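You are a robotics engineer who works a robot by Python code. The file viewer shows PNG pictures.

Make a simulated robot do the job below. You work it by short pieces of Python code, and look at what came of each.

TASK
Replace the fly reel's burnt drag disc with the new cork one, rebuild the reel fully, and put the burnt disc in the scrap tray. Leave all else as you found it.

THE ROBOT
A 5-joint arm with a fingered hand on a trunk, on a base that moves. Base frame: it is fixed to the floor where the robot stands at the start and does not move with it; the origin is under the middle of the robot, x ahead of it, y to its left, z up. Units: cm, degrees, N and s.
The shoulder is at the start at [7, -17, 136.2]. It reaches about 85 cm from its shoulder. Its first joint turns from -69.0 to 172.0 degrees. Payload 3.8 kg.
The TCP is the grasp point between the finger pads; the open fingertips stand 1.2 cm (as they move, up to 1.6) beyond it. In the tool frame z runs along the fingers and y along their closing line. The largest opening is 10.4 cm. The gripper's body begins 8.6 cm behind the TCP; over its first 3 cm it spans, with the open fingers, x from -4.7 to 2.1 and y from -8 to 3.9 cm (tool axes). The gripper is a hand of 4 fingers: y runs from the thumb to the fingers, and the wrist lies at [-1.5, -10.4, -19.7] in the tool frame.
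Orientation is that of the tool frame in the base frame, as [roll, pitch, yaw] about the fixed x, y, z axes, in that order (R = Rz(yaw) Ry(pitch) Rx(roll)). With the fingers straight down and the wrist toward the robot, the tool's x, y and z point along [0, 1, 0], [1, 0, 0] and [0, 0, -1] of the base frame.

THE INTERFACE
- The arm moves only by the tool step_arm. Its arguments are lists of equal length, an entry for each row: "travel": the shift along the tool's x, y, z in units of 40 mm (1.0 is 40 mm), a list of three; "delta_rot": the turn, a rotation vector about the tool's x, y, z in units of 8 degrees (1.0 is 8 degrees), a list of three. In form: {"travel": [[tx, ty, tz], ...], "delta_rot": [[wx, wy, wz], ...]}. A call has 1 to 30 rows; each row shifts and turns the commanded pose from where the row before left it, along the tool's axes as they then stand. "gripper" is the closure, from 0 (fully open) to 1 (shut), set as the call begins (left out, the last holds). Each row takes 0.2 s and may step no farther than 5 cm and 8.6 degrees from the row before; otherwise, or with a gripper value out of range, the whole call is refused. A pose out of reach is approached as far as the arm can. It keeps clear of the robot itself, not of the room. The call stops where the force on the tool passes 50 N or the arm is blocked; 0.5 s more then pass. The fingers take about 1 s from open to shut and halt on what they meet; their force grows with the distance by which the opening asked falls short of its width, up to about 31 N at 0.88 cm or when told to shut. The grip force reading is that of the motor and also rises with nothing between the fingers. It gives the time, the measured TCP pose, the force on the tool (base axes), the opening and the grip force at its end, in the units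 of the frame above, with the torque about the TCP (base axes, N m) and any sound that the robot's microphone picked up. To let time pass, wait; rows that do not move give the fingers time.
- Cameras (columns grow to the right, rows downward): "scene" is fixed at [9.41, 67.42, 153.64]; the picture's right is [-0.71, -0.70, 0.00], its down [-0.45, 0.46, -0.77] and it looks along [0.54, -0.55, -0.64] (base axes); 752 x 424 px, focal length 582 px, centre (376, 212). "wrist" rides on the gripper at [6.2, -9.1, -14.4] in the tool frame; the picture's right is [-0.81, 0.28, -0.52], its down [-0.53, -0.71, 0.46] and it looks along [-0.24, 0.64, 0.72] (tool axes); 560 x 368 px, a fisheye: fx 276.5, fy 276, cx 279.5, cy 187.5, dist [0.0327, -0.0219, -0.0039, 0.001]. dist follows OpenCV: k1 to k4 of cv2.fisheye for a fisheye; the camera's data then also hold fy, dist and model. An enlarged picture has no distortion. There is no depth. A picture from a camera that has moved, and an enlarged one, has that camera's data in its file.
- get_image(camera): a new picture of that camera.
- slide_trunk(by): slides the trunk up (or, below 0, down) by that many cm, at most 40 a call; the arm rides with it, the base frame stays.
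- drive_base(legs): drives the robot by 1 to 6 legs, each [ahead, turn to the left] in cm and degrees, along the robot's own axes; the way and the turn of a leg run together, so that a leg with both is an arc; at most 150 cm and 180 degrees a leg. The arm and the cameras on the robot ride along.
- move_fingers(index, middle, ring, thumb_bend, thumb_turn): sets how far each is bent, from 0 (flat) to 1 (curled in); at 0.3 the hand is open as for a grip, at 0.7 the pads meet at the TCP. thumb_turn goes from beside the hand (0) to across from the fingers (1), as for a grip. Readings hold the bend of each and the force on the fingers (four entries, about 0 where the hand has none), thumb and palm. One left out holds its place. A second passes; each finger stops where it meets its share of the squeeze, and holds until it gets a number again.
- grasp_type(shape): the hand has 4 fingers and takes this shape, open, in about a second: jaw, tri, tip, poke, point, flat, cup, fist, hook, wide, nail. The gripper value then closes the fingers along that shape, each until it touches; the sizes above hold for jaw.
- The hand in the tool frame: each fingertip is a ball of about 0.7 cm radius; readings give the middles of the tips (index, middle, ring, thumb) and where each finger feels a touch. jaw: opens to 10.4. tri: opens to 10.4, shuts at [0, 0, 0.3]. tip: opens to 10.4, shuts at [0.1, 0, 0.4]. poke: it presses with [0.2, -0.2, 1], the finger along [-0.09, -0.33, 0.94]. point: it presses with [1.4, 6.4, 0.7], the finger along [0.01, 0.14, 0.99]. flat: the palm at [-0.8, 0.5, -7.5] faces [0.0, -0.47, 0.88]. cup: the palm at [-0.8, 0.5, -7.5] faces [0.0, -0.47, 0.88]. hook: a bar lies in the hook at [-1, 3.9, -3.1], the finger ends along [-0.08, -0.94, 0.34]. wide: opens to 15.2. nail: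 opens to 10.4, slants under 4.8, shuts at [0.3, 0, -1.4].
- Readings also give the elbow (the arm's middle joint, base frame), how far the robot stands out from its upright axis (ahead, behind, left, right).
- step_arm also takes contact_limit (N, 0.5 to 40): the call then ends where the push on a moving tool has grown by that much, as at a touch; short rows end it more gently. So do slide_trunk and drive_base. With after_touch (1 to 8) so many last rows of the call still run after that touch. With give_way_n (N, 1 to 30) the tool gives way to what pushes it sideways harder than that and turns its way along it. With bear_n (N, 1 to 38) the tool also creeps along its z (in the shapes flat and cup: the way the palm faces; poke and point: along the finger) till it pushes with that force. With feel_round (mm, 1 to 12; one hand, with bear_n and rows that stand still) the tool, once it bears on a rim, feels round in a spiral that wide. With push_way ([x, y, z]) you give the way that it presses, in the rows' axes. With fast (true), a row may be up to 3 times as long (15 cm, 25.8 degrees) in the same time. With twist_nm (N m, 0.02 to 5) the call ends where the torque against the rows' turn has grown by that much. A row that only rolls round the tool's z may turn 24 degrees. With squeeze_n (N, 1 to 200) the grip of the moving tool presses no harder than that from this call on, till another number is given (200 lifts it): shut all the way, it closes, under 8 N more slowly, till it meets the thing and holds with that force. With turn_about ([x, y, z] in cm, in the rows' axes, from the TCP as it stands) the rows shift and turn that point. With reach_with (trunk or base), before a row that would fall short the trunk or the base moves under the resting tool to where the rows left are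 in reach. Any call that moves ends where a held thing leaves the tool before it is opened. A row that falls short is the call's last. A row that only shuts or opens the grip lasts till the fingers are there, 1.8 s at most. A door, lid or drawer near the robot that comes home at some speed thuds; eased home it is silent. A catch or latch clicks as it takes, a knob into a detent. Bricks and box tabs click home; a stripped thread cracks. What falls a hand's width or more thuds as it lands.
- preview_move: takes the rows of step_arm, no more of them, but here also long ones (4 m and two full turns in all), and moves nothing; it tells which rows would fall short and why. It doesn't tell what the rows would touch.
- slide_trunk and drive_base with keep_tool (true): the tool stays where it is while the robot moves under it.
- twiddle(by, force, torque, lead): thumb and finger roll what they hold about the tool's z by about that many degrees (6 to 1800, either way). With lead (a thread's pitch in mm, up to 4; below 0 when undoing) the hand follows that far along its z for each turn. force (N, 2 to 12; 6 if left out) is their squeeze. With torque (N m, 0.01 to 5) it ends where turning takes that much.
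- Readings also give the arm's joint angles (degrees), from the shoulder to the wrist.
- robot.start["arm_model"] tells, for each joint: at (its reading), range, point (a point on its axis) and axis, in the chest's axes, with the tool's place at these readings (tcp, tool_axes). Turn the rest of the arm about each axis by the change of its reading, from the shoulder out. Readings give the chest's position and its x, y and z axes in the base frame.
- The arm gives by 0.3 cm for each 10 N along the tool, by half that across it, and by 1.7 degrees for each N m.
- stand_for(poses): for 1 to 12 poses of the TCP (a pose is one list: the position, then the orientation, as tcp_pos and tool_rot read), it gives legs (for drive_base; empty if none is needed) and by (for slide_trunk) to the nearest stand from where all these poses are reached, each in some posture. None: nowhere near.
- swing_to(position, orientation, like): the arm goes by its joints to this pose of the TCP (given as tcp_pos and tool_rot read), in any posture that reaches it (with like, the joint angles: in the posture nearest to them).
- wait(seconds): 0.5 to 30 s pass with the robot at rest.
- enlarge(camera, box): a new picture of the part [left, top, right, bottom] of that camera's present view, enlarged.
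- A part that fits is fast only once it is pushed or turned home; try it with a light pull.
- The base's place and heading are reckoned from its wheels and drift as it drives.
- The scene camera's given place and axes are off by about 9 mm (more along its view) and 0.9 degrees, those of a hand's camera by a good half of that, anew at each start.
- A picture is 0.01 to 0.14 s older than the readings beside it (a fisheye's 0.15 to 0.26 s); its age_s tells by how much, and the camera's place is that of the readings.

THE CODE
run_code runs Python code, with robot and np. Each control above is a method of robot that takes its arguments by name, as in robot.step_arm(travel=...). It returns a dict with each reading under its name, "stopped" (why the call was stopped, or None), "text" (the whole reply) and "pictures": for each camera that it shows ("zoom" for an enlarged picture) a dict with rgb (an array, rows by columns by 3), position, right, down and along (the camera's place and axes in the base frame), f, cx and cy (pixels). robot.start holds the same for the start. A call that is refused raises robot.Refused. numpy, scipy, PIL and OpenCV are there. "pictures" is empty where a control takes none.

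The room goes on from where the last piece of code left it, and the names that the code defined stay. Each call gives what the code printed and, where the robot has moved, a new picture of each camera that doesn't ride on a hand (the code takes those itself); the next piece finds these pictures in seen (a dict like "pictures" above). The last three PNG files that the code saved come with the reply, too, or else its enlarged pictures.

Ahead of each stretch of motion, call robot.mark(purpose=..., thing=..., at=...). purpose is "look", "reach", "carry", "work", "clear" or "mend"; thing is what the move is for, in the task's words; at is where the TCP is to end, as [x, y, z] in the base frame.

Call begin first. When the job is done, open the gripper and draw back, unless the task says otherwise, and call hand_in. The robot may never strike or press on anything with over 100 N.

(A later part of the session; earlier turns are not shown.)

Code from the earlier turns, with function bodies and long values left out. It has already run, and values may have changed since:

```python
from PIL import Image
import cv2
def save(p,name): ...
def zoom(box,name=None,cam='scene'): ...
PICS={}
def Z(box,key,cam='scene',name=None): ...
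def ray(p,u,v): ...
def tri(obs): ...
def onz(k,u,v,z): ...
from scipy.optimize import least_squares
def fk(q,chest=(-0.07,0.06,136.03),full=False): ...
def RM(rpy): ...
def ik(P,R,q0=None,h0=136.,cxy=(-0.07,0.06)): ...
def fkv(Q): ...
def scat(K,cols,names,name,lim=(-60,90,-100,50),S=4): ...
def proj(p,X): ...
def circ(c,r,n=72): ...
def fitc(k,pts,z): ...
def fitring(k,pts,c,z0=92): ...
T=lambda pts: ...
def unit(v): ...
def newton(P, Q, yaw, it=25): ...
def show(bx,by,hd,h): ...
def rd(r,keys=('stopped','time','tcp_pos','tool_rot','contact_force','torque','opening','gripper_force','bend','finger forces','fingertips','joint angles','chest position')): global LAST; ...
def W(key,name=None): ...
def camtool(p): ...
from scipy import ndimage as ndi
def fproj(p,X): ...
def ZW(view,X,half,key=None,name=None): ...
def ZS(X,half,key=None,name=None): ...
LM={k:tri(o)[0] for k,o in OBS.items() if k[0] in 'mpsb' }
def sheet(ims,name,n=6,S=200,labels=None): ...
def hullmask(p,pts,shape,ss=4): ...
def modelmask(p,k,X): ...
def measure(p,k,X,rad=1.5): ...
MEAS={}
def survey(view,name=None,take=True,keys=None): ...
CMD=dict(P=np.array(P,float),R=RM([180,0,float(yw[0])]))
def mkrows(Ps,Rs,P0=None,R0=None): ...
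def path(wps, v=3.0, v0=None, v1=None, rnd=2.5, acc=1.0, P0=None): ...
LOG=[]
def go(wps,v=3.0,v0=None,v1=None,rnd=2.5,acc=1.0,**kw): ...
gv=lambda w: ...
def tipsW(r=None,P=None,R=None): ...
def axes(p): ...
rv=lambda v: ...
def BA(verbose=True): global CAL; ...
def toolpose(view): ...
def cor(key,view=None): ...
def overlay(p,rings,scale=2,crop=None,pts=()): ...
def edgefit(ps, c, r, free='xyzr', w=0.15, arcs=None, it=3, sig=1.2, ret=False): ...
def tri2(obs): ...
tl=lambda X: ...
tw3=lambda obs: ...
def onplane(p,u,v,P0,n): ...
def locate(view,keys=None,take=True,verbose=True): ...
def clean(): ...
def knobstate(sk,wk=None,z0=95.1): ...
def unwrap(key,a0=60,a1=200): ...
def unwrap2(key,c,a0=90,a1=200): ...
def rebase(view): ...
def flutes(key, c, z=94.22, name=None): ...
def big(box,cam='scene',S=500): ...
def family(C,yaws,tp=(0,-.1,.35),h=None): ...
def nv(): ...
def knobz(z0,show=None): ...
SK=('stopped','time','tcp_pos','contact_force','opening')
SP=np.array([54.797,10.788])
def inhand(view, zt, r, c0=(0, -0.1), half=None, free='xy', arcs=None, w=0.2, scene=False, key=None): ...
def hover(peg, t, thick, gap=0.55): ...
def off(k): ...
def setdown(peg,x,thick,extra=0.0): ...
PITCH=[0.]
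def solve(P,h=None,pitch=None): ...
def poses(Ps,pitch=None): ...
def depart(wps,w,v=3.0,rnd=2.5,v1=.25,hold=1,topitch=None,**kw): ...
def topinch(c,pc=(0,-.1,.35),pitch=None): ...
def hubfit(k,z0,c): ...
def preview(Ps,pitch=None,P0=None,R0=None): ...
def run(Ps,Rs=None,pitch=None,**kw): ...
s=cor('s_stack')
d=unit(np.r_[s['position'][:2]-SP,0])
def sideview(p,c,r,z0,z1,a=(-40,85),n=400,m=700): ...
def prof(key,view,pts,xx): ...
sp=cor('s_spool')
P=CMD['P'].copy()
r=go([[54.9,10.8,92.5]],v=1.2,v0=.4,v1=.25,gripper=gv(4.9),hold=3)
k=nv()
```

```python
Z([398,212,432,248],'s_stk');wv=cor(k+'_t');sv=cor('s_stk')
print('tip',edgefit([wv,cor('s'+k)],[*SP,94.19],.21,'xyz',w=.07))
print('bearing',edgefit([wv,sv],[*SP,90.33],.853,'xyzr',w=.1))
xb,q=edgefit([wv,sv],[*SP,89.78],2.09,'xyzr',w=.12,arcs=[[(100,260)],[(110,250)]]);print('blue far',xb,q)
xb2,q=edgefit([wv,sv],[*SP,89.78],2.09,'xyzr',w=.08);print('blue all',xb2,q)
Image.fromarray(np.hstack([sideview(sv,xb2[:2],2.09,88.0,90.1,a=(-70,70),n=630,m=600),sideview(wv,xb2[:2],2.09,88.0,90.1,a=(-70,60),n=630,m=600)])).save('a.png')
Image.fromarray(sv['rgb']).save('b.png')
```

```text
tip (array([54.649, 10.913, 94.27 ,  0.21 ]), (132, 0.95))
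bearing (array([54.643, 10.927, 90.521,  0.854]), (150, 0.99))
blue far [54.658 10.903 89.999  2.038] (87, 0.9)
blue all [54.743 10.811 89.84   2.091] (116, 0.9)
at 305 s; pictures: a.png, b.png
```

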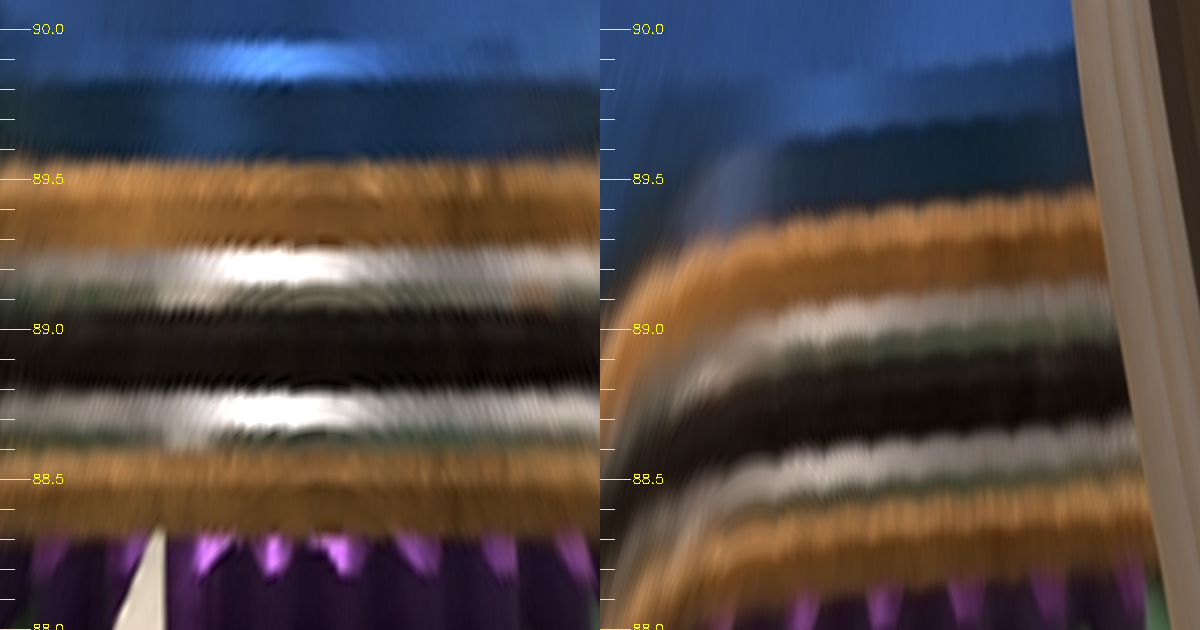

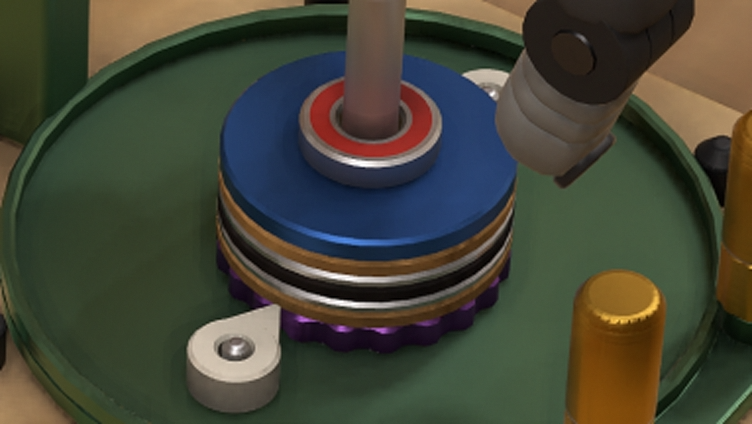

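```python
ZW(k,[54.7,10.87,94.2],1.2,k+'_sp');ZS([54.7,10.87,94.2],1.5,'s'+k+'sp')
for z in(94.15,94.2,94.25):
    print(z,edgefit([cor(k+'_sp')],[54.7,10.87,z],.21,'xy',w=.1)[0],edgefit([cor('s'+k+'sp')],[54.7,10.87,z],.21,'xy',w=.1)[0])
for z in(90.35,90.42,90.5):
    print(z,edgefit([wv],[54.7,10.87,z],.853,'xyr',w=.1)[0],edgefit([sv],[54.7,10.87,z],.853,'xyr',w=.1)[0])
# frame rim as a further reference
ZW(k,[54.7,10.87,88.2],6,k+'_fr','a.png')
locate(k,take=False)
print([(kk,round(m[2],2)) for (v,kk),m in MEAS.items() if v==k])
```

```text
94.15 [54.725 10.859 94.15   0.21 ] [54.74  10.841 94.15   0.21 ]
94.2 [54.688 10.88  94.2    0.21 ] [54.699 10.891 94.2    0.21 ]
94.25 [54.651 10.901 94.25   0.21 ] [54.663 10.936 94.25   0.21 ]
90.35 [54.734 10.869 90.35   0.862] [54.774 10.773 90.35   0.857]
90.42 [54.696 10.893 90.42   0.859] [54.722 10.836 90.42   0.855]
90.5 [54.652 10.92  90.5    0.854] [54.663 10.908 90.5    0.854]
w56 TCP [54.947 10.696 92.459] rpy [-179.82   -3.01   89.39] n ['p2', 'p4', 'b_nl', 'b_nr', 'b_fl'] res 0.007 adj [ 0.07  0.02 -0.02 -0.   -0.    0.07]
[('p2', np.float64(0.98)), ('p4', np.float64(0.97)), ('b_nl', np.float64(0.89)), ('b_nr', np.float64(0.85)), ('b_fl', np.float64(0.8))]
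at 305 s; pictures: a.png
```

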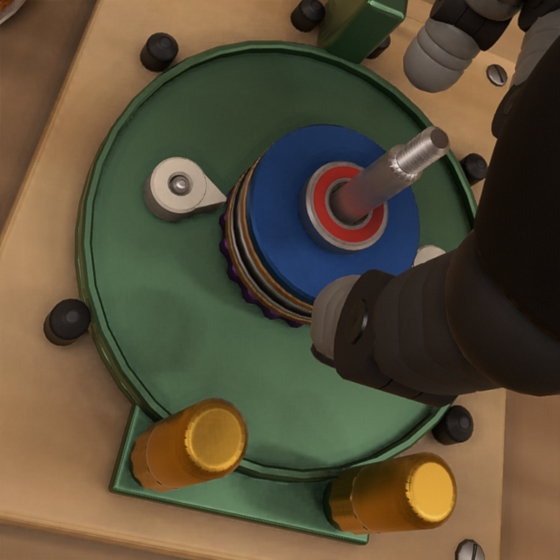

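```python
SP=np.array([54.71,10.87]);LAY=dict(cork1=88.32,steel1=88.605,burnt=88.80,steel2=89.075,cork3=89.28,blue=89.575,brg=89.94,top=90.45)
o=off(k);P=topinch([*SP,89.43],(.03,-.08,.38))+o
r=go([P],v=.8,v1=.15,acc=.4,hold=3)
k=nv();print(CAL['T'][k][0].round(3),(P-o).round(3));ZS([*SP,91],5,'s'+k,'b.png');ZW(k,[*SP,90],3.5,k+'_t','a.png')
print(tipsW(P=CAL['T'][k][0],R=CAL['T'][k][1]).round(2))
```

```text
stopped: None | time: 306.9 | tcp_pos: [54.81, 10.82, 89.77] | tool_rot: [-179.9, -3.1, 89.9] | contact_force: [-0.3, 0.0, 0.2] | torque: [0.02, -0.01, -0.01] | opening: 4.88 | gripper_force: 0.0 | bend: [0.51, 0.93, 0.95, 0.51, 1.0] | finger forces: [0.0, 0.1, 0.0, 0.0, 0.0, 0.1] | fingertips: [[0.04, 3.24, 0.44], [-0.88, -0.36, -4.65], [-2.48, -0.65, -5.59], [0.04, -3.35, 0.34]] | joint angles: [10.3, 5.4, 0.0, 97.9, 0.0, -71.6, 13.9] | chest position: [-2.75, 18.75, 136.22]
  extra: {'mean force': [0.09, -0.14, -0.2], "joints allow a turn about the tool's z of": [0.0, 0.0]}
  cmd [54.74 10.92 89.85] meas-cmd [ 0.07 -0.1  -0.08] rows 8
[54.759 10.769 89.823] [54.79  10.82  89.808]
[[58.   10.83 89.38]
 [54.41  9.64 94.42]
 [54.12  8.   95.27]
 [51.41 10.83 89.49]]
at 307 s; pictures: scene, b.png, a.png
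```

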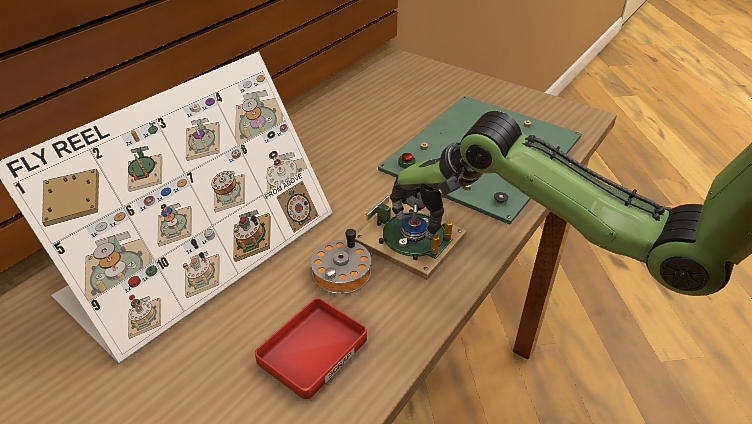

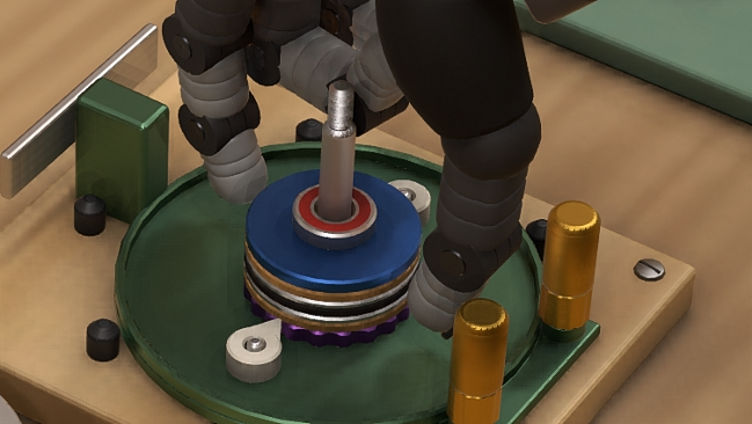

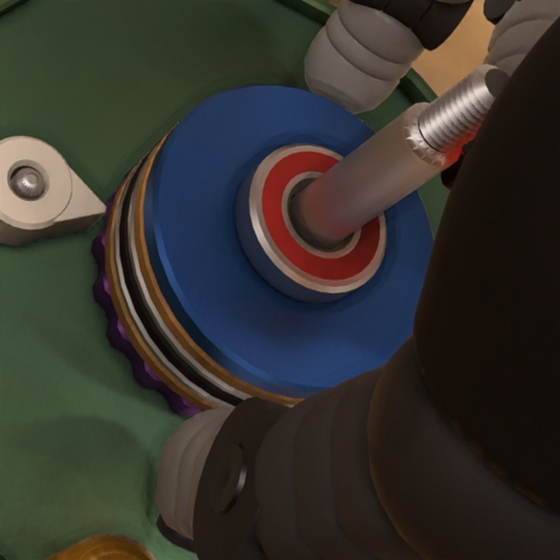

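```python
P=CMD['P'].copy()
r=run([P],gripper=1.0,squeeze_n=3,hold=1)
kg=nv();print('grip',CAL['T'][kg][0].round(3));print(tipsW(P=CAL['T'][kg][0],R=CAL['T'][kg][1]).round(2));ZW(kg,[*SP,90],3.5,kg+'_t')
robot.mark(purpose='carry',thing='upper drag discs with bearing',at=[57.9,-13.1,88.6])
r=go([P+[0.02,0.02,1.1]],v=.35,v0=.15,v1=.2,hold=3)
k=nv();print(CAL['T'][k][0].round(3));ZS([*SP,90],3.2,'s'+k,'b.png');ZW(k,[*SP,90],3.5,k+'_t','a.png')
```

```text
stopped: None | time: 308.2 | tcp_pos: [54.9, 10.79, 90.24] | tool_rot: [179.7, -3.1, 90.0] | contact_force: [-0.1, -1.5, 12.6] | torque: [0.1, -0.24, -0.04] | opening: 2.76 | gripper_force: 3.2 | bend: [0.58, 0.92, 0.95, 0.57, 1.0] | finger forces: [0.1, 0.0, 0.1, 0.0, 0.1, 0.0] | fingertips: [[-0.02, 2.12, 0.5], [-0.78, -0.28, -4.66], [-2.48, -0.65, -5.59], [-0.02, -2.59, 0.32]] | joint angles: [10.5, 5.4, 0.0, 98.3, 0.0, -71.8, 13.9] | chest position: [-2.86, 18.75, 136.22]
  extra: {'mean force': [0.34, -0.04, 2.74], "joints allow a turn about the tool's z of": [0.0, 0.0]}
  cmd [54.74 10.92 89.85] meas-cmd [ 0.16 -0.13  0.39] rows 2
grip [54.894 10.784 90.519]
[[57.02 10.79 90.03]
 [54.58  9.72 95.12]
 [54.2   7.97 95.94]
 [52.31 10.79 90.18]]
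stopped: None | time: 311.4 | tcp_pos: [54.71, 11.0, 90.8] | tool_rot: [-180.0, -3.0, 89.9] | contact_force: [2.6, -0.6, 0.8] | torque: [0.05, 0.0, -0.01] | opening: 1.52 | gripper_force: 2.6 | bend: [0.65, 0.97, 0.99, 0.63, 1.0] | finger forces: [12.0, 0.1, 0.1, 0.1, 1.0, 0.0] | fingertips: [[0.07, 1.3, 0.35], [-0.84, -0.32, -5.25], [-2.43, -0.61, -6.13], [0.15, -1.57, 0.29]] | joint angles: [10.8, 5.4, 0.0, 99.4, 0.0, -73.5, 13.9] | chest position: [-2.73, 18.79, 136.18]
  extra: {'mean force': [2.17, -0.7, 0.21], 'touch': [[-0.29, 1.59, 0.89], None, None, [-0.53, -1.98, 1.04]], "joints allow a turn about the tool's z of": [0.0, 0.0]}
  cmd [54.76 10.94 90.95] meas-cmd [-0.05  0.06 -0.15] rows 7
[54.844 10.849 90.815]
at 311 s; pictures: scene, b.png, a.png
```

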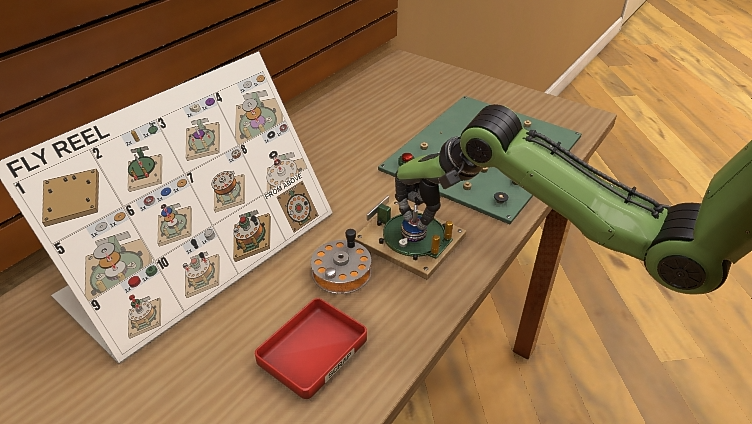

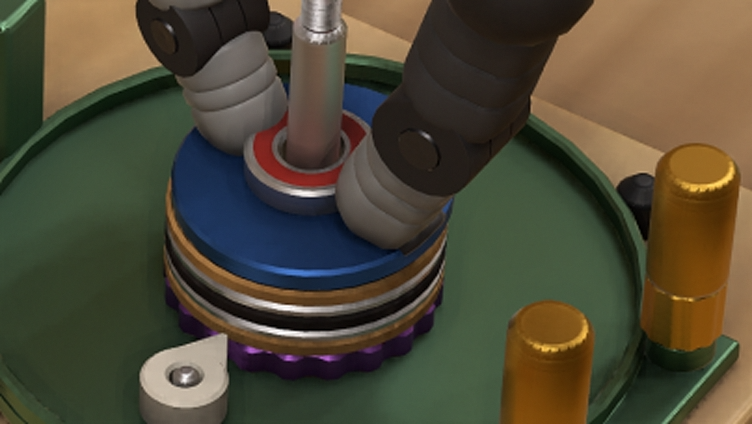

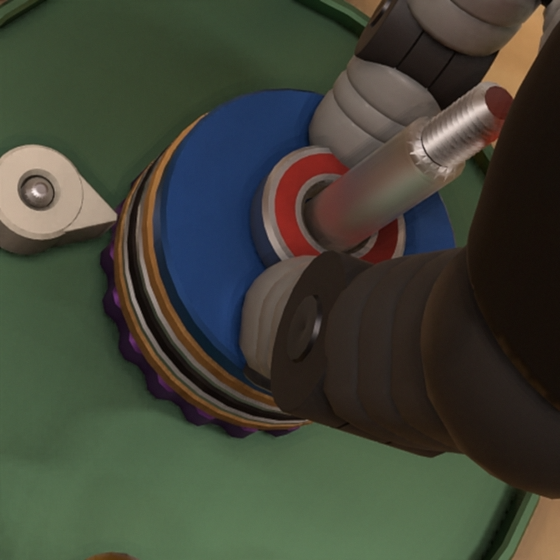

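```python
Image.fromarray(np.hstack([PICS['w57_t']['rgb'],PICS[kg+'_t']['rgb']])).save('a.png')
Z([398,212,432,248],'s_stk2');ZS([*SP,94.2],1.5,'s_sp2')
xs,q=edgefit([cor('s_sp2')],[*SP,94.18],.21,'xy',w=.1);print(xs,q)
Image.fromarray(np.hstack([sideview(cor('s_stk'),SP,2.09,88.0,90.1,a=(-70,70),n=630,m=600),sideview(cor('s_stk2'),SP,2.09,88.0,90.1,a=(-70,70),n=630,m=600)])).save('b.png')
print(LOG[-2][2]['text'])
```

```text
[54.672 10.838 94.18   0.21 ] (88, 0.83)
time: 308.2
tcp_pos: [54.9, 10.79, 90.24]
tool_rot: [179.7, -3.1, 90.0]
contact_force: [-0.1, -1.5, 12.6]
mean force: [0.34, -0.04, 2.74]
torque: [0.1, -0.24, -0.04]
opening: 2.76
gripper_force: 3.2
shape: tip
bend: [0.58, 0.92, 0.95, 0.57, 1.0]
finger forces: [0.1, 0.0, 0.1, 0.0, 0.1, 0.0]
fingertips: [[-0.02, 2.12, 0.5], [-0.78, -0.28, -4.66], [-2.48, -0.65, -5.59], [-0.02, -2.59, 0.32]]
joint angles: [10.5, 5.4, 0.0, 98.3, 0.0, -71.8, 13.9]
elbow: [17.28, 2.5, 103.68]
joints allow a turn about the tool's z of: [0.0, 0.0]
trunk travel left (down, up): [-81.4, 12.6]
robot x, y, heading: [-2.85, 18.72, 11.9]
stands out: [59.2, 27.2, 30.9, 30.9]
chest position: [-2.86, 18.75, 136.22]
chest axes: [[0.978, 0.2087, 0.0008], [-0.2087, 0.978, -0.0002], [-0.0008, 0.0, 1.0]]
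at 311 s; pictures: a.png, b.png
```

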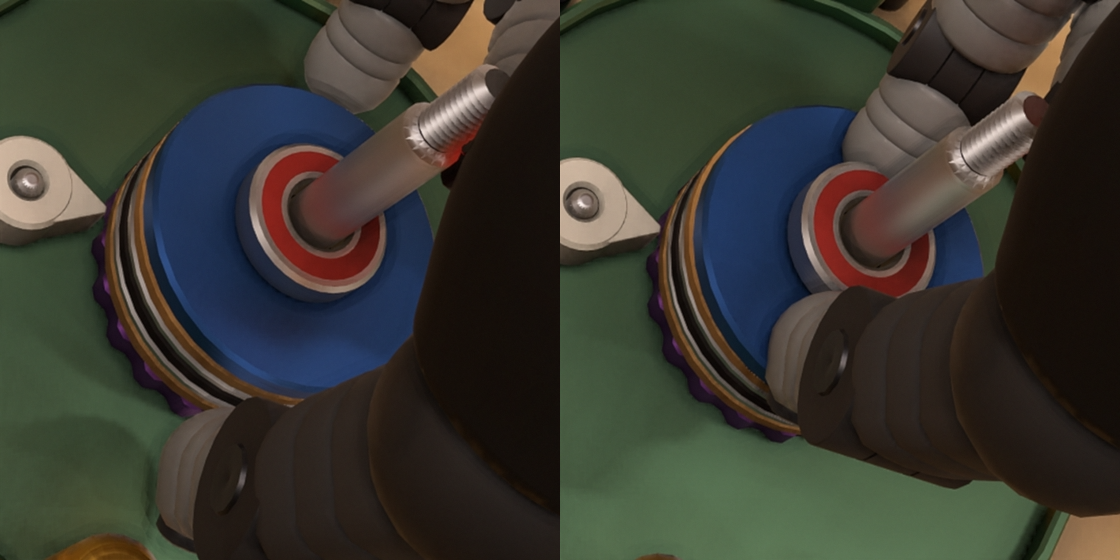

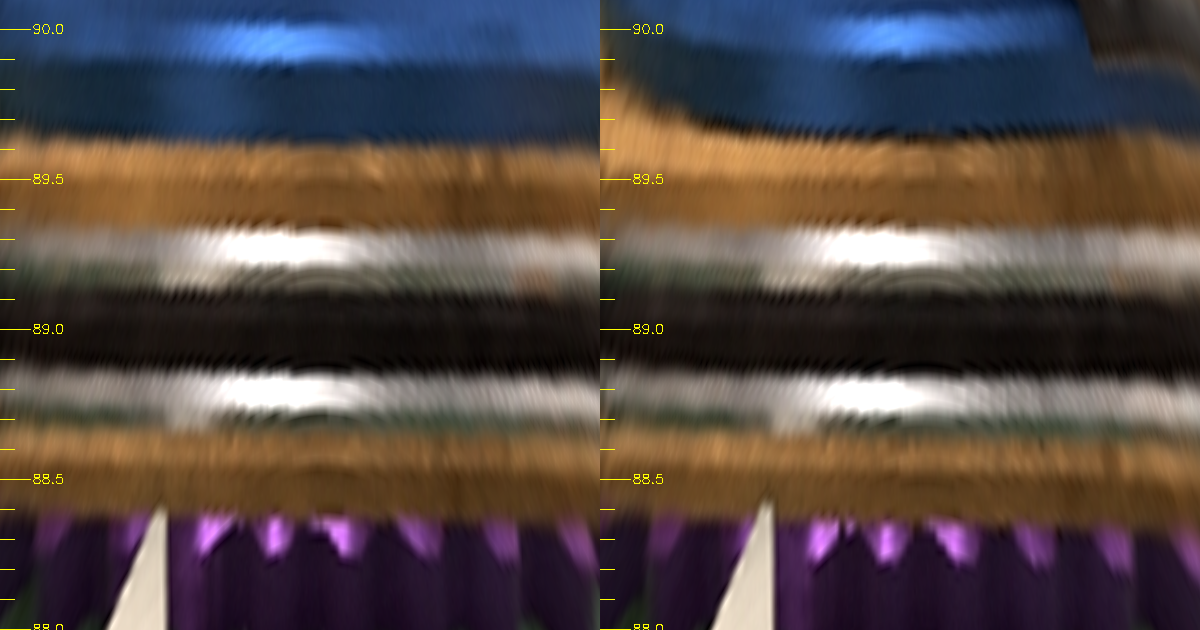

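```python
def ballov(p,tw,rings=(),scale=2,rs=(.7,.78)):
    im=overlay(p,rings,scale)
    for X,r in zip(tw,rs):
        uv=proj(p,X);d=(X-p['position'])@p['along'];cv2.circle(im,tuple(int((v+.5)*scale) for v in uv),int(r*p['f']/d*scale),(255,0,255),1,16)
    return im
P,R=CAL['T']['w57'];tw=np.array([P+R@np.array(t) for t in([0.04,3.24,0.44],[0.04,-3.35,0.34])])
a=ballov(cor('sw57'),tw,[([*SP,89.89],2.09)])[200:800,300:1100]
tw2=tipsW(P=CAL['T'][k][0],R=CAL['T'][k][1])[[0,3]]
b=ballov(cor('s'+k),tw2,[([*SP,89.89],2.09)])[50:650,250:1050]
Image.fromarray(np.hstack([a,b])).save('a.png')
Image.fromarray(np.hstack([ballov(cor('w57_t'),tw,scale=1),ballov(cor(k+'_t'),tw2,scale=1)])).save('b.png')
```

```text
at 311 s; pictures: a.png, b.png
```

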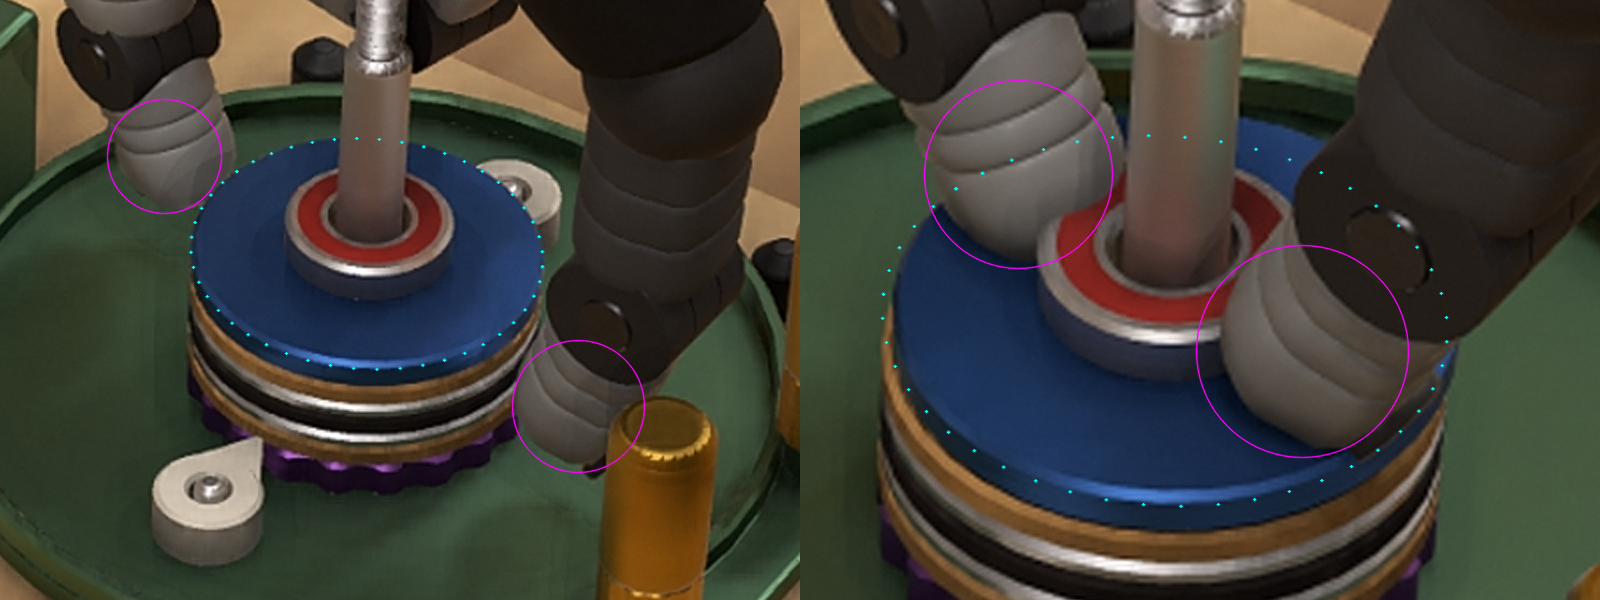

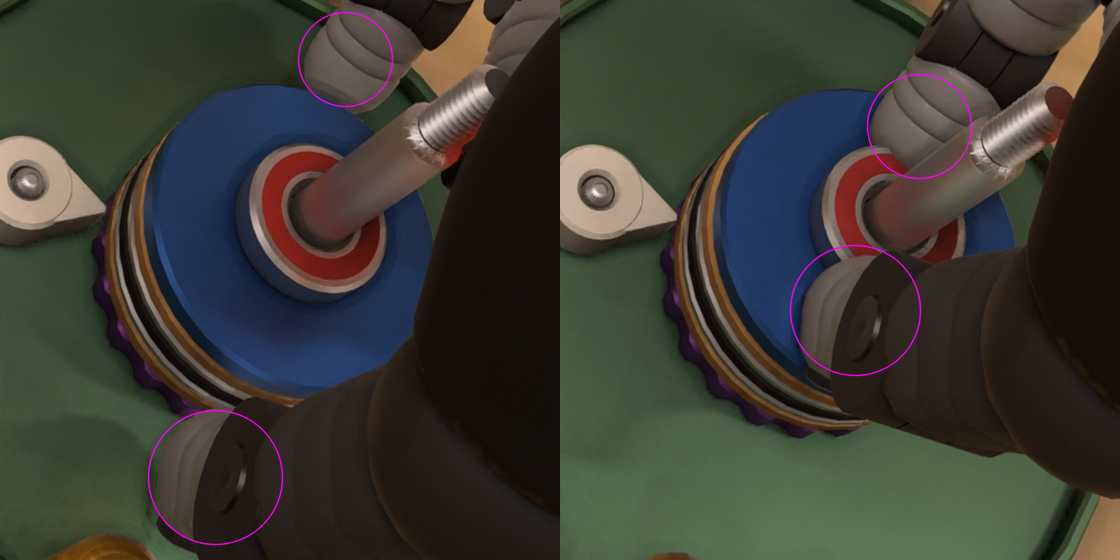

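```python
robot.mark(purpose='mend',thing='lower bearing',at=[54.8,10.6,89.3])
P=CMD['P'].copy()
r=depart([P+[0,0,2.3]],3.4,v=1.0,hold=0,v1=.5)
r=robot.grasp_type(shape='nail');rd(r,SK)
PITCH[0]=-1.5;pcn=(.22,-.11,-.72)
P=topinch([*SP,91.3],pcn)
Ps=np.vstack([[CMD['P']],path([P],v=.8,v1=.2)]);Rs=poses(Ps);Rs[0]=CMD['R']
r=run(Ps,Rs,gripper=gv(2.8),hold=3)
k=nv();print(CAL['T'][k][0].round(3),P.round(3));ZS([*SP,91],4,'s'+k,'b.png');ZW(k,[*SP,90.5],3.,k+'_t','a.png')
print(tipsW(P=CAL['T'][k][0],R=CAL['T'][k][1]).round(2))
def spindle(k=None):
    ZS([*SP,94.2],1.5,'s_sp2');xs,q=edgefit([cor('s_sp2')],[*SP,94.18],.21,'xy',w=.12);print('spindle scene',xs[:2],q);out=[xs[:2]] if q[1]>.7 and q[0]>55 else []
    if k and ZW(k,[*SP,94.2],1.2,k+'_sp'):
        xw,q=edgefit([cor(k+'_sp')],[*SP,94.18],.21,'xy',w=.12);print('spindle wrist',xw[:2],q)
        if q[1]>.7 and q[0]>55: out.append(xw[:2])
    return np.mean(out,0) if out else SP
SP=spindle(k)
for z in(90.4,90.45,90.5): print(edgefit([cor(k+'_t')],[*SP,z],.853,'xyr',w=.12),edgefit([cor('s'+k)],[*SP,z],.853,'xyr',w=.12))
```

```text
stopped: None | time: 313.3 | tcp_pos: [54.73, 10.83, 93.21] | tool_rot: [-180.0, -2.9, 89.8] | contact_force: [0.2, 0.6, 0.4] | torque: [-0.03, 0.0, -0.02] | opening: 3.45 | gripper_force: 0.1 | bend: [0.56, 0.93, 0.95, 0.56, 1.0] | finger forces: [0.1, 0.0, 0.0, 0.0, 0.1, 0.0] | fingertips: [[0.05, 2.43, 0.38], [-0.78, -0.31, -4.72], [-2.57, -0.7, -5.62], [-0.01, -2.49, 0.37]] | joint angles: [11.9, 5.5, 0.0, 102.7, 0.0, -78.0, 13.8] | chest position: [-2.78, 18.8, 136.18]
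  extra: {"joints allow a turn about the tool's z of": [0.0, 0.0]}
  cmd [54.76 10.94 93.25] meas-cmd [-0.03 -0.11 -0.04] rows 4
stopped: None | time: 314.2 | tcp_pos: [54.75, 10.83, 93.22] | contact_force: [-0.8, -0.3, 0.6] | opening: 9.98
stopped: None | time: 317.3 | tcp_pos: [54.8, 10.63, 90.44] | tool_rot: [-180.0, -1.5, 91.8] | contact_force: [-0.3, -0.5, -0.1] | torque: [0.01, -0.02, -0.05] | opening: 2.86 | gripper_force: 0.1 | bend: [0.71, 0.93, 0.95, 0.5, 1.0] | finger forces: [0.1, 0.1, 0.0, 0.0, 0.0, 0.1] | fingertips: [[0.18, 2.12, -1.39], [-0.9, -0.36, -4.65], [-2.48, -0.69, -5.47], [0.25, -2.21, -1.5]] | joint angles: [10.7, 5.5, 0.0, 98.8, 0.0, -72.9, 11.5] | chest position: [-2.78, 18.8, 136.18]
  extra: {'mean force': [-0.06, -0.53, -0.24], "joints allow a turn about the tool's z of": [0.0, 0.0]}
  cmd [54.83 10.67 90.57] meas-cmd [-0.03 -0.04 -0.13] rows 8
[54.808 10.57  90.528] [54.827 10.673 90.574]
[[56.92 10.78 91.92]
 [54.49  9.53 95.15]
 [54.21  7.92 95.93]
 [52.59 10.71 92.04]]
spindle scene [54.695 10.846] (89, 0.73)
spindle wrist [54.68  10.852] (90, 0.99)
(array([54.692, 10.882, 90.4  ,  0.86 ]), (62, 0.97)) (array([54.711, 10.825, 90.4  ,  0.855]), (69, 0.9))
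(array([54.659, 10.9  , 90.45 ,  0.857]), (62, 0.97)) (array([54.674, 10.87 , 90.45 ,  0.854]), (69, 0.9))
(array([54.666, 10.876, 90.5  ,  0.904]), (59, 0.8)) (array([54.674, 10.865, 90.5  ,  0.889]), (64, 0.62))
at 317 s; pictures: scene, b.png, a.png
```

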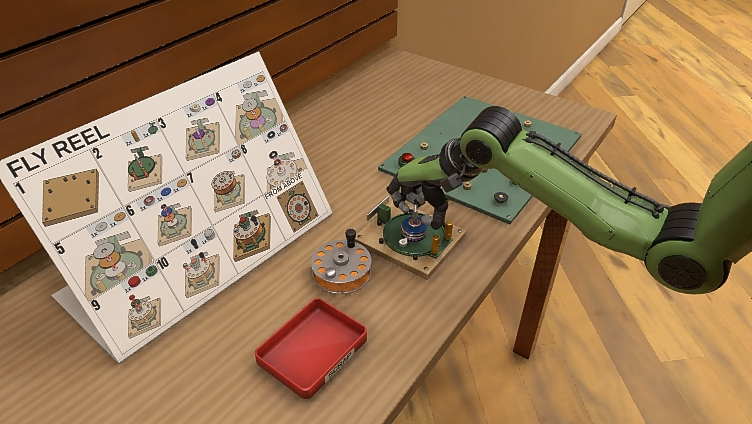

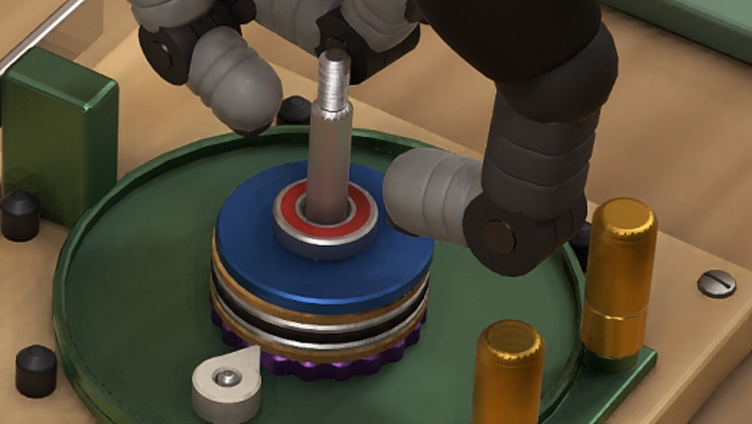

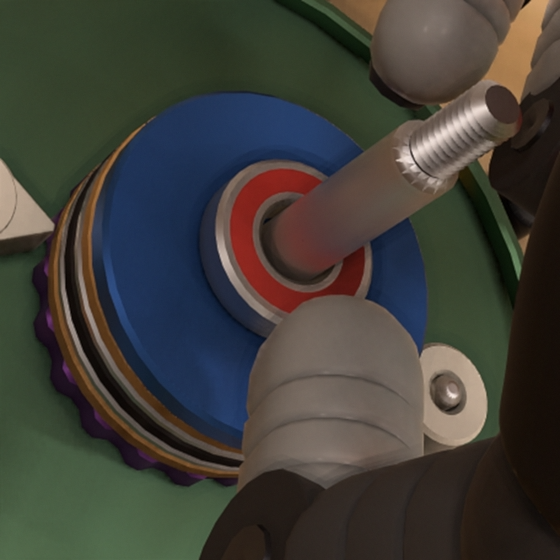

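```python
o=off(k);P=topinch([54.68,10.87,90.45],(.22,-.12,-1.08))+o
r=go([P],v=.5,v1=.15,acc=.4,hold=1)
r=run([P],gripper=1.0,squeeze_n=3,hold=2)
kg=nv();print('grip',CAL['T'][kg][0].round(3),(P-o).round(3));ZW(kg,[*SP,90.5],2.5,kg+'_t','a.png');ZS([*SP,90.7],3.5,'s'+kg,'b.png')
```

```text
stopped: None | time: 318.2 | tcp_pos: [54.81, 10.67, 89.33] | tool_rot: [-179.8, -1.5, 92.3] | contact_force: [-0.2, 0.0, -0.5] | torque: [0.01, 0.0, -0.01] | opening: 2.86 | gripper_force: 0.0 | bend: [0.71, 0.93, 0.95, 0.5, 1.0] | finger forces: [0.0, 0.0, 0.1, 0.0, 0.1, 0.0] | fingertips: [[0.18, 2.12, -1.39], [-0.9, -0.36, -4.65], [-2.48, -0.69, -5.47], [0.25, -2.21, -1.5]] | joint angles: [10.4, 5.3, 0.0, 96.8, 0.0, -70.7, 11.0] | chest position: [-2.78, 18.8, 136.18]
  extra: {"joints allow a turn about the tool's z of": [0.0, 0.0]}
  cmd [54.83 10.79 89.41] meas-cmd [-0.02 -0.12 -0.08] rows 4
stopped: None | time: 319.7 | tcp_pos: [54.74, 10.7, 89.47] | tool_rot: [-179.8, -1.5, 92.3] | contact_force: [0.1, 0.5, 1.3] | torque: [0.03, 0.0, -0.04] | opening: 1.36 | gripper_force: 2.7 | bend: [0.74, 0.96, 0.98, 0.5, 1.0] | finger forces: [3.3, 0.0, 0.0, 0.1, 3.5, 0.1] | fingertips: [[0.28, 1.36, -1.39], [-0.89, -0.23, -5.19], [-2.49, -0.69, -5.95], [0.24, -1.55, -1.48]] | joint angles: [10.4, 5.3, 0.0, 96.9, 0.0, -70.7, 11.0] | chest position: [-2.74, 18.64, 136.13]
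  extra: {'mean force': [0.1, 0.04, 0.33], 'touch': [[-0.1, 0.79, -0.89], None, None, [-0.09, -1.1, -0.74]], "joints allow a turn about the tool's z of": [0.0, 0.0]}
  cmd [54.83 10.79 89.41] meas-cmd [-0.09 -0.09  0.06] rows 3
grip [54.815 10.704 89.373] [54.807 10.683 89.365]
at 320 s; pictures: scene, a.png, b.png
```

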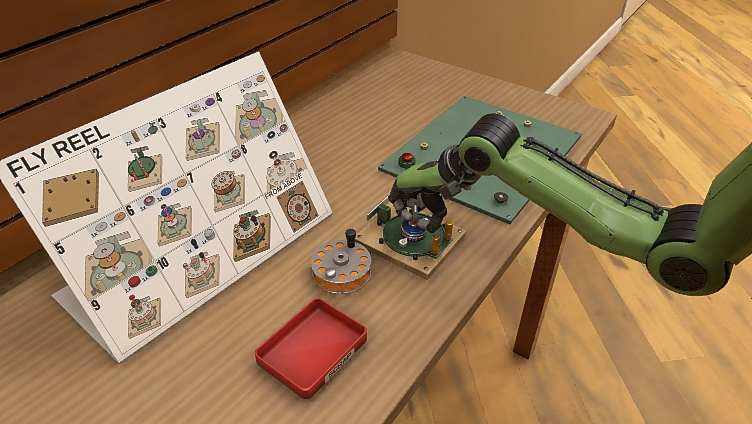

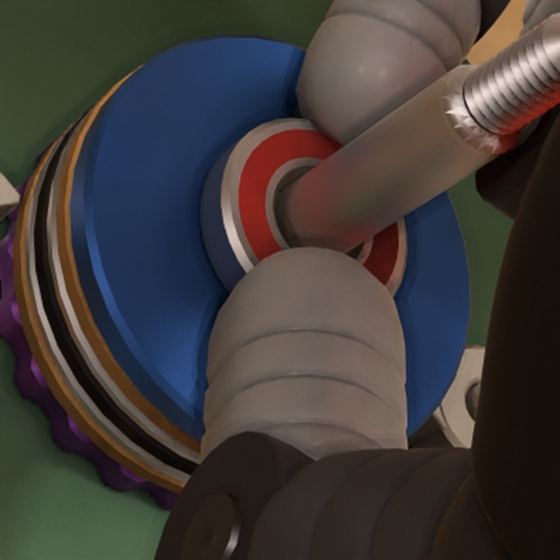

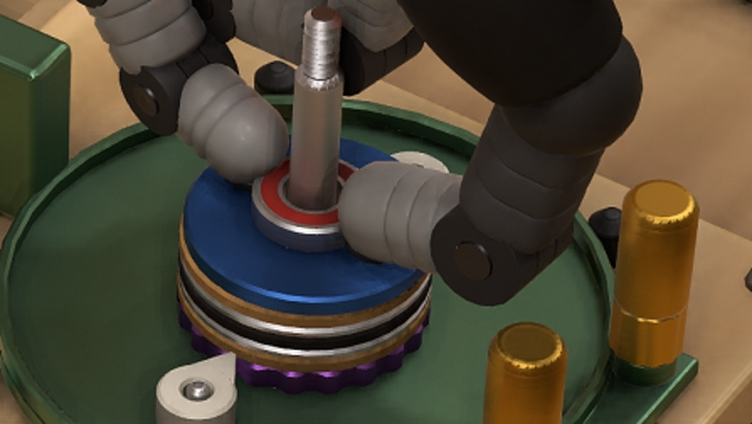

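```python
robot.mark(purpose='carry',thing='lower bearing',at=[65.6,-18.9,87.5])
P=CMD['P'].copy()
r=go([P+[0,-.02,5.0]],v=.7,v0=.2,v1=.3,acc=.4,hold=1)
k=nv();print(CAL['T'][k][0].round(3));ZW(k,[*SP,95.2],2.5,k+'_t','a.png');ZS([*SP,93],4,'s'+k,'b.png')
x,t,q=inhand(k,-.95,.853,c0=(.22,-.12),key=k+'_t',w=.15);print(x,t,q)
```

```text
stopped: None | time: 321.6 | tcp_pos: [54.92, 10.65, 94.3] | tool_rot: [179.9, -1.3, 91.7] | contact_force: [-0.4, 0.2, 0.6] | torque: [0.0, -0.01, -0.01] | opening: 1.34 | gripper_force: 2.8 | bend: [0.74, 0.97, 0.98, 0.5, 1.0] | finger forces: [2.5, 0.0, 0.0, 0.1, 2.5, 0.0] | fingertips: [[0.28, 1.36, -1.39], [-0.95, -0.47, -5.34], [-2.48, -0.56, -5.99], [0.24, -1.55, -1.48]] | joint angles: [12.8, 5.7, 0.0, 104.1, 0.0, -80.2, 11.4] | chest position: [-2.72, 18.64, 136.13]
  extra: {'touch': [[-0.18, 0.79, -0.8], None, None, [-0.12, -1.16, -0.72]], "joints allow a turn about the tool's z of": [0.0, 0.0]}
  cmd [54.83 10.77 94.41] meas-cmd [ 0.09 -0.12 -0.11] rows 9
[54.878 10.713 94.074]
[54.822 10.838 95.028  0.853] [ 0.14775942 -0.05207499 -0.95105429] (47, 0.85)
at 322 s; pictures: scene, a.png, b.png
```

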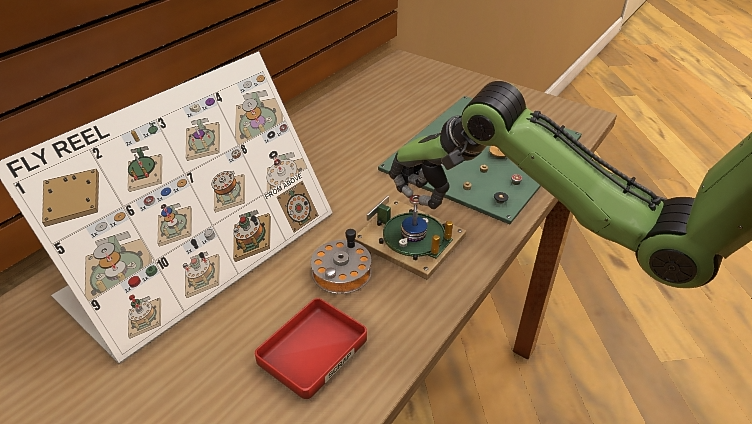

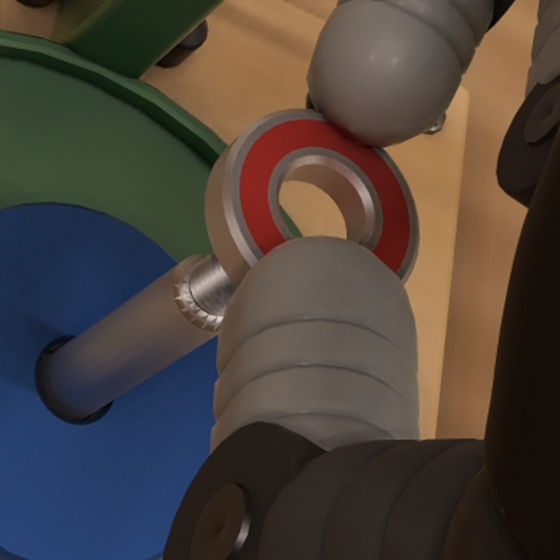

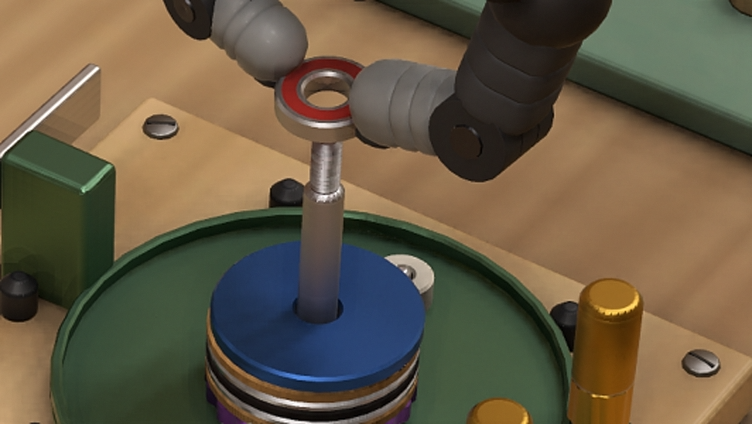

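```python
zt=-1.03;x,t,q=inhand(k,zt,.853,c0=(.22,-.12),key=k+'_t',w=.15);print(x,t,q)
H=hover('p7',t,.5,.7)
r=go([[55.0,10.4,96.2],[65,-17,94],H+[0,0,2.5],H],v=2.8,v1=.25,rnd=[1.2,4,1.5],hold=3)
k=nv();print(CAL['T'][k][0].round(3),[kk for (v,kk) in MEAS if v==k])
print(inhand(k,zt,.853,c0=t[:2],half=2.6,w=.15,free='xyz',scene=True))
x,t2,q=inhand(k,zt,.853,c0=t[:2],half=2.6,w=.15);print(x,t2.round(3),q,'peg',LM['p7'].round(3))
Image.fromarray(overlay(cor(k+'_h'),[(x[:3],x[3]),(LM['p7'],.745),(LM['p7']-[0,0,.8],.745)],1)).save('a.png');ZS(LM['p7']+[0,0,.5],2.6,'s'+k,'b.png')
Z([398,212,432,248],'s_stk3',name='c.png')
```

```text
[54.693 10.953 95.108  0.853] [ 0.26814274 -0.17767881 -1.02849804] (46, 0.78)
stopped: None | time: 325.5 | tcp_pos: [65.67, -18.98, 87.92] | tool_rot: [-180.0, -1.5, 46.5] | contact_force: [-0.9, 0.0, 0.4] | torque: [-0.01, -0.01, 0.0] | opening: 1.34 | gripper_force: 3.4 | bend: [0.74, 0.97, 0.98, 0.5, 1.0] | finger forces: [2.6, 0.0, 0.0, 0.0, 2.6, 0.1] | fingertips: [[0.28, 1.36, -1.39], [-0.95, -0.47, -5.34], [-2.48, -0.56, -5.99], [0.24, -1.55, -1.48]] | joint angles: [32.4, 29.2, 0.0, 48.9, 0.0, -56.1, 45.7] | chest position: [-2.74, 18.62, 136.13]
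  extra: {'mean force': [0.02, 0.0, -0.13], 'touch': [[-0.1, 0.77, -0.81], None, None, [-0.15, -1.15, -0.78]], "joints allow a turn about the tool's z of": [0.0, 0.0]}
  cmd [ 65.6  -18.91  88.07] meas-cmd [ 0.07 -0.07 -0.15] rows 19
[ 65.71  -18.947  87.968] ['p5', 'p6', 's1']
(array([ 65.759, -18.619,  88.967,   0.853]), array([ 0.29875309, -0.19108072, -0.99162085]), (81, 0.77))
[ 65.754 -18.586  89.005   0.853] [ 0.32  -0.217 -1.029] (43, 0.84) peg [ 65.639 -18.615  87.904]
at 326 s; pictures: scene, a.png, b.png, c.png
```

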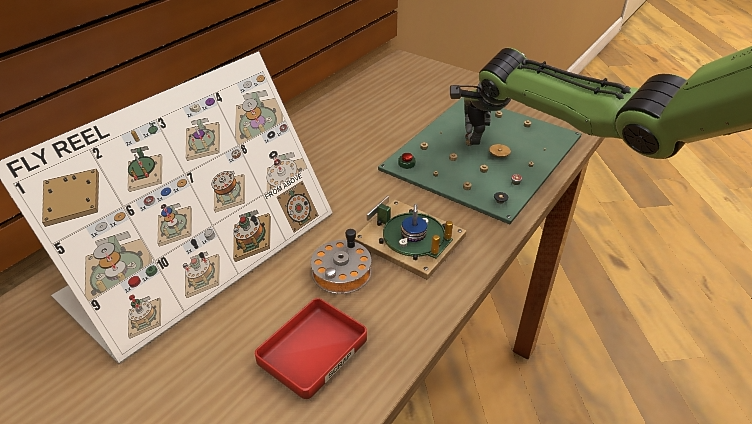

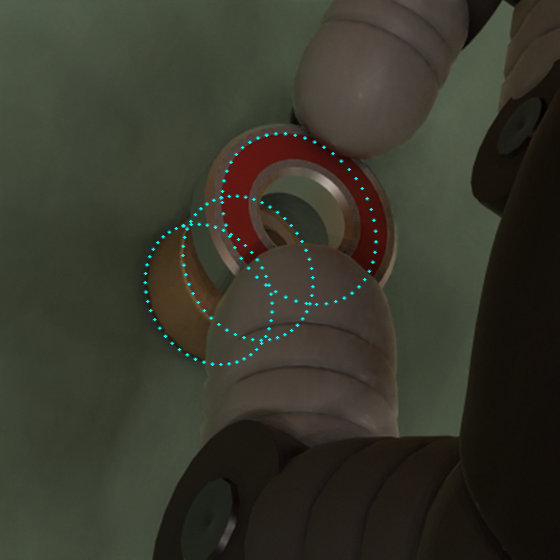

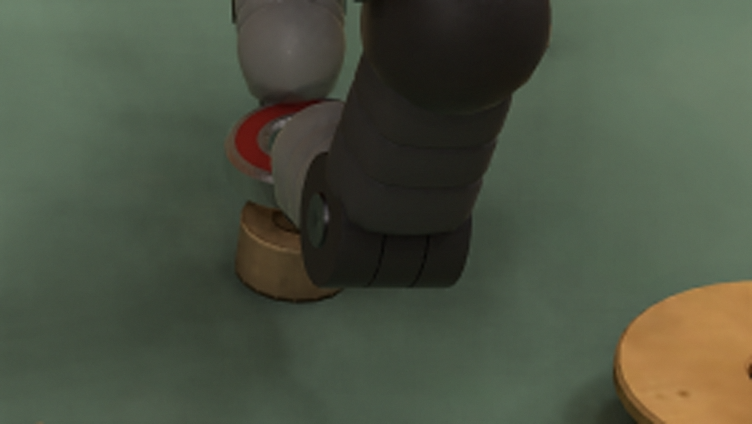

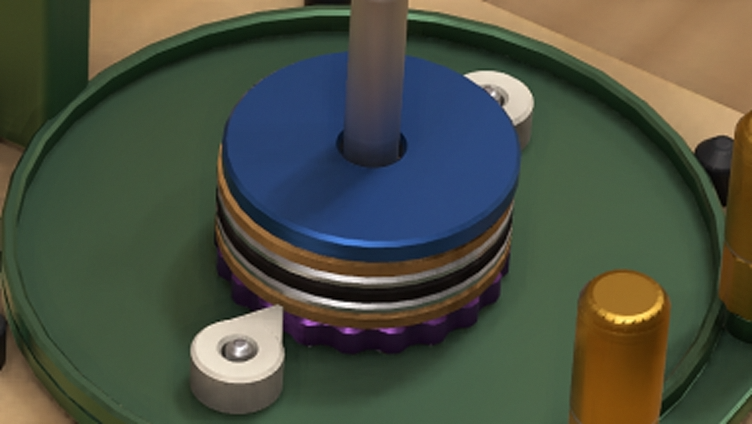

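```python
def circ3(x,r,ang,dz=0):
    R=rv([x[3],x[4],0]);r=np.asarray(r,float)
    return x[:3]+np.stack([r*np.cos(ang),r*np.sin(ang),np.full(np.broadcast(r,ang).shape,dz)],-1)@R.T
def tiltfit(ps,c,rings,w=.2,zsig=.08,tsig=10,it=4,chan=None,t0=(0,0),sig=1.2):
    # rings: (radius, dz, arcs or None, sign) ; chan(im)->scalar image whose gradient along +radius has that sign
    x=np.r_[c,t0].astype(float);z0=x[2]
    ims=[cv2.GaussianBlur(p['rgb'].astype(np.float32),(0,0),sig) for p in ps]
    if chan: ims=[chan(im)[...,None] for im in ims]
    for n in range(it):
        E=[]
        for j,p in enumerate(ps):
            im=ims[j];b=np.arctan2(*(p['position']-x[:3])[1::-1])
            for r,dz,arcs,sg in rings:
                ang=b+np.radians(np.concatenate([np.arange(a0,a1,4.) for a0,a1 in(arcs or[(0,360)])]))
                ds=np.linspace(-1,1,41)*w/(1+n*.6)
                for a in ang:
                    uv=proj(p,circ3(x,r+ds,a,dz))
                    if uv.min()<2 or uv[:,0].max()>im.shape[1]-3 or uv[:,1].max()>im.shape[0]-3: continue
                    pr=np.stack([ndi.map_coordinates(im[...,ch],uv.T[::-1],order=1) for ch in range(im.shape[2])],1)
                    g=np.gradient(pr,axis=0)/np.linalg.norm(uv[1]-uv[0]);g=g[:,0]*sg if chan else np.linalg.norm(g,axis=1);i=np.argmax(g)
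                    if 0<i<40 and g[i]>2.5: E.append((*ray(p,*uv[i]),r,dz))
        O=np.array([e[0] for e in E]);D=np.array([e[1] for e in E]);RR=np.array([e[2] for e in E]);DZ=np.array([e[3] for e in E])
        def f(y):
            R=rv([y[3],y[4],0]);o=(O-y[:3])@R;d=D@R;Pn=o+d*((DZ-o[:,2])/d[:,2])[:,None]
            return np.r_[np.hypot(Pn[:,0],Pn[:,1])-RR,(y[2]-z0)/zsig*.02,y[3:]/tsig*.02]
        s=least_squares(f,x,loss='cauchy',f_scale=.012);x=s.x
    return x.round(3),(len(E),round(float(np.mean(np.abs(s.fun)<.02)),2))
def ov3(p,x,rings,extra=(),scale=1):
    im=overlay(p,extra,scale)
    for r,dz,*_ in rings:
        for u,v in proj(p,circ3(x,r,np.linspace(0,2*np.pi,49),dz)): cv2.circle(im,(int((u+.5)*scale*8-4),int((v+.5)*scale*8-4)),8,(255,255,0),-1,16,3)
    return im
red=lambda im:(im[...,0]-im[...,1])/(im.sum(2)+30)*300
BR=[(.856,0,None,-1),(.60,0,None,1)]
print('check on seated bearing',edgefit([cor('w60_t')],[54.66,10.9,90.45],.6,'r',w=.08)) if 'w60_t' in PICS else None
xx,q=tiltfit([cor(k+'_h'),cor('s'+k+'_h')],x[:3],BR,chan=red);print(xx,q)
P,R=CAL['T'][k];print(R.T@(xx[:3]-P),'normal in tool',R.T@rv([xx[3],xx[4],0])[:,2])
Image.fromarray(ov3(cor(k+'_h'),xx,BR)).save('a.png');Image.fromarray(ov3(cor('s'+k+'_h'),xx,BR)).save('b.png')
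```

```text
check on seated bearing (array([54.66 , 10.9  , 90.45 ,  0.582]), (70, 0.99))
[ 65.743 -18.628  89.035  -4.598   3.7  ] (211, 0.89)
[ 0.28305684 -0.19650065 -1.06006975] normal in tool [ 0.12940746 -0.00880508 -0.99155241]
at 326 s; pictures: a.png, b.png
```

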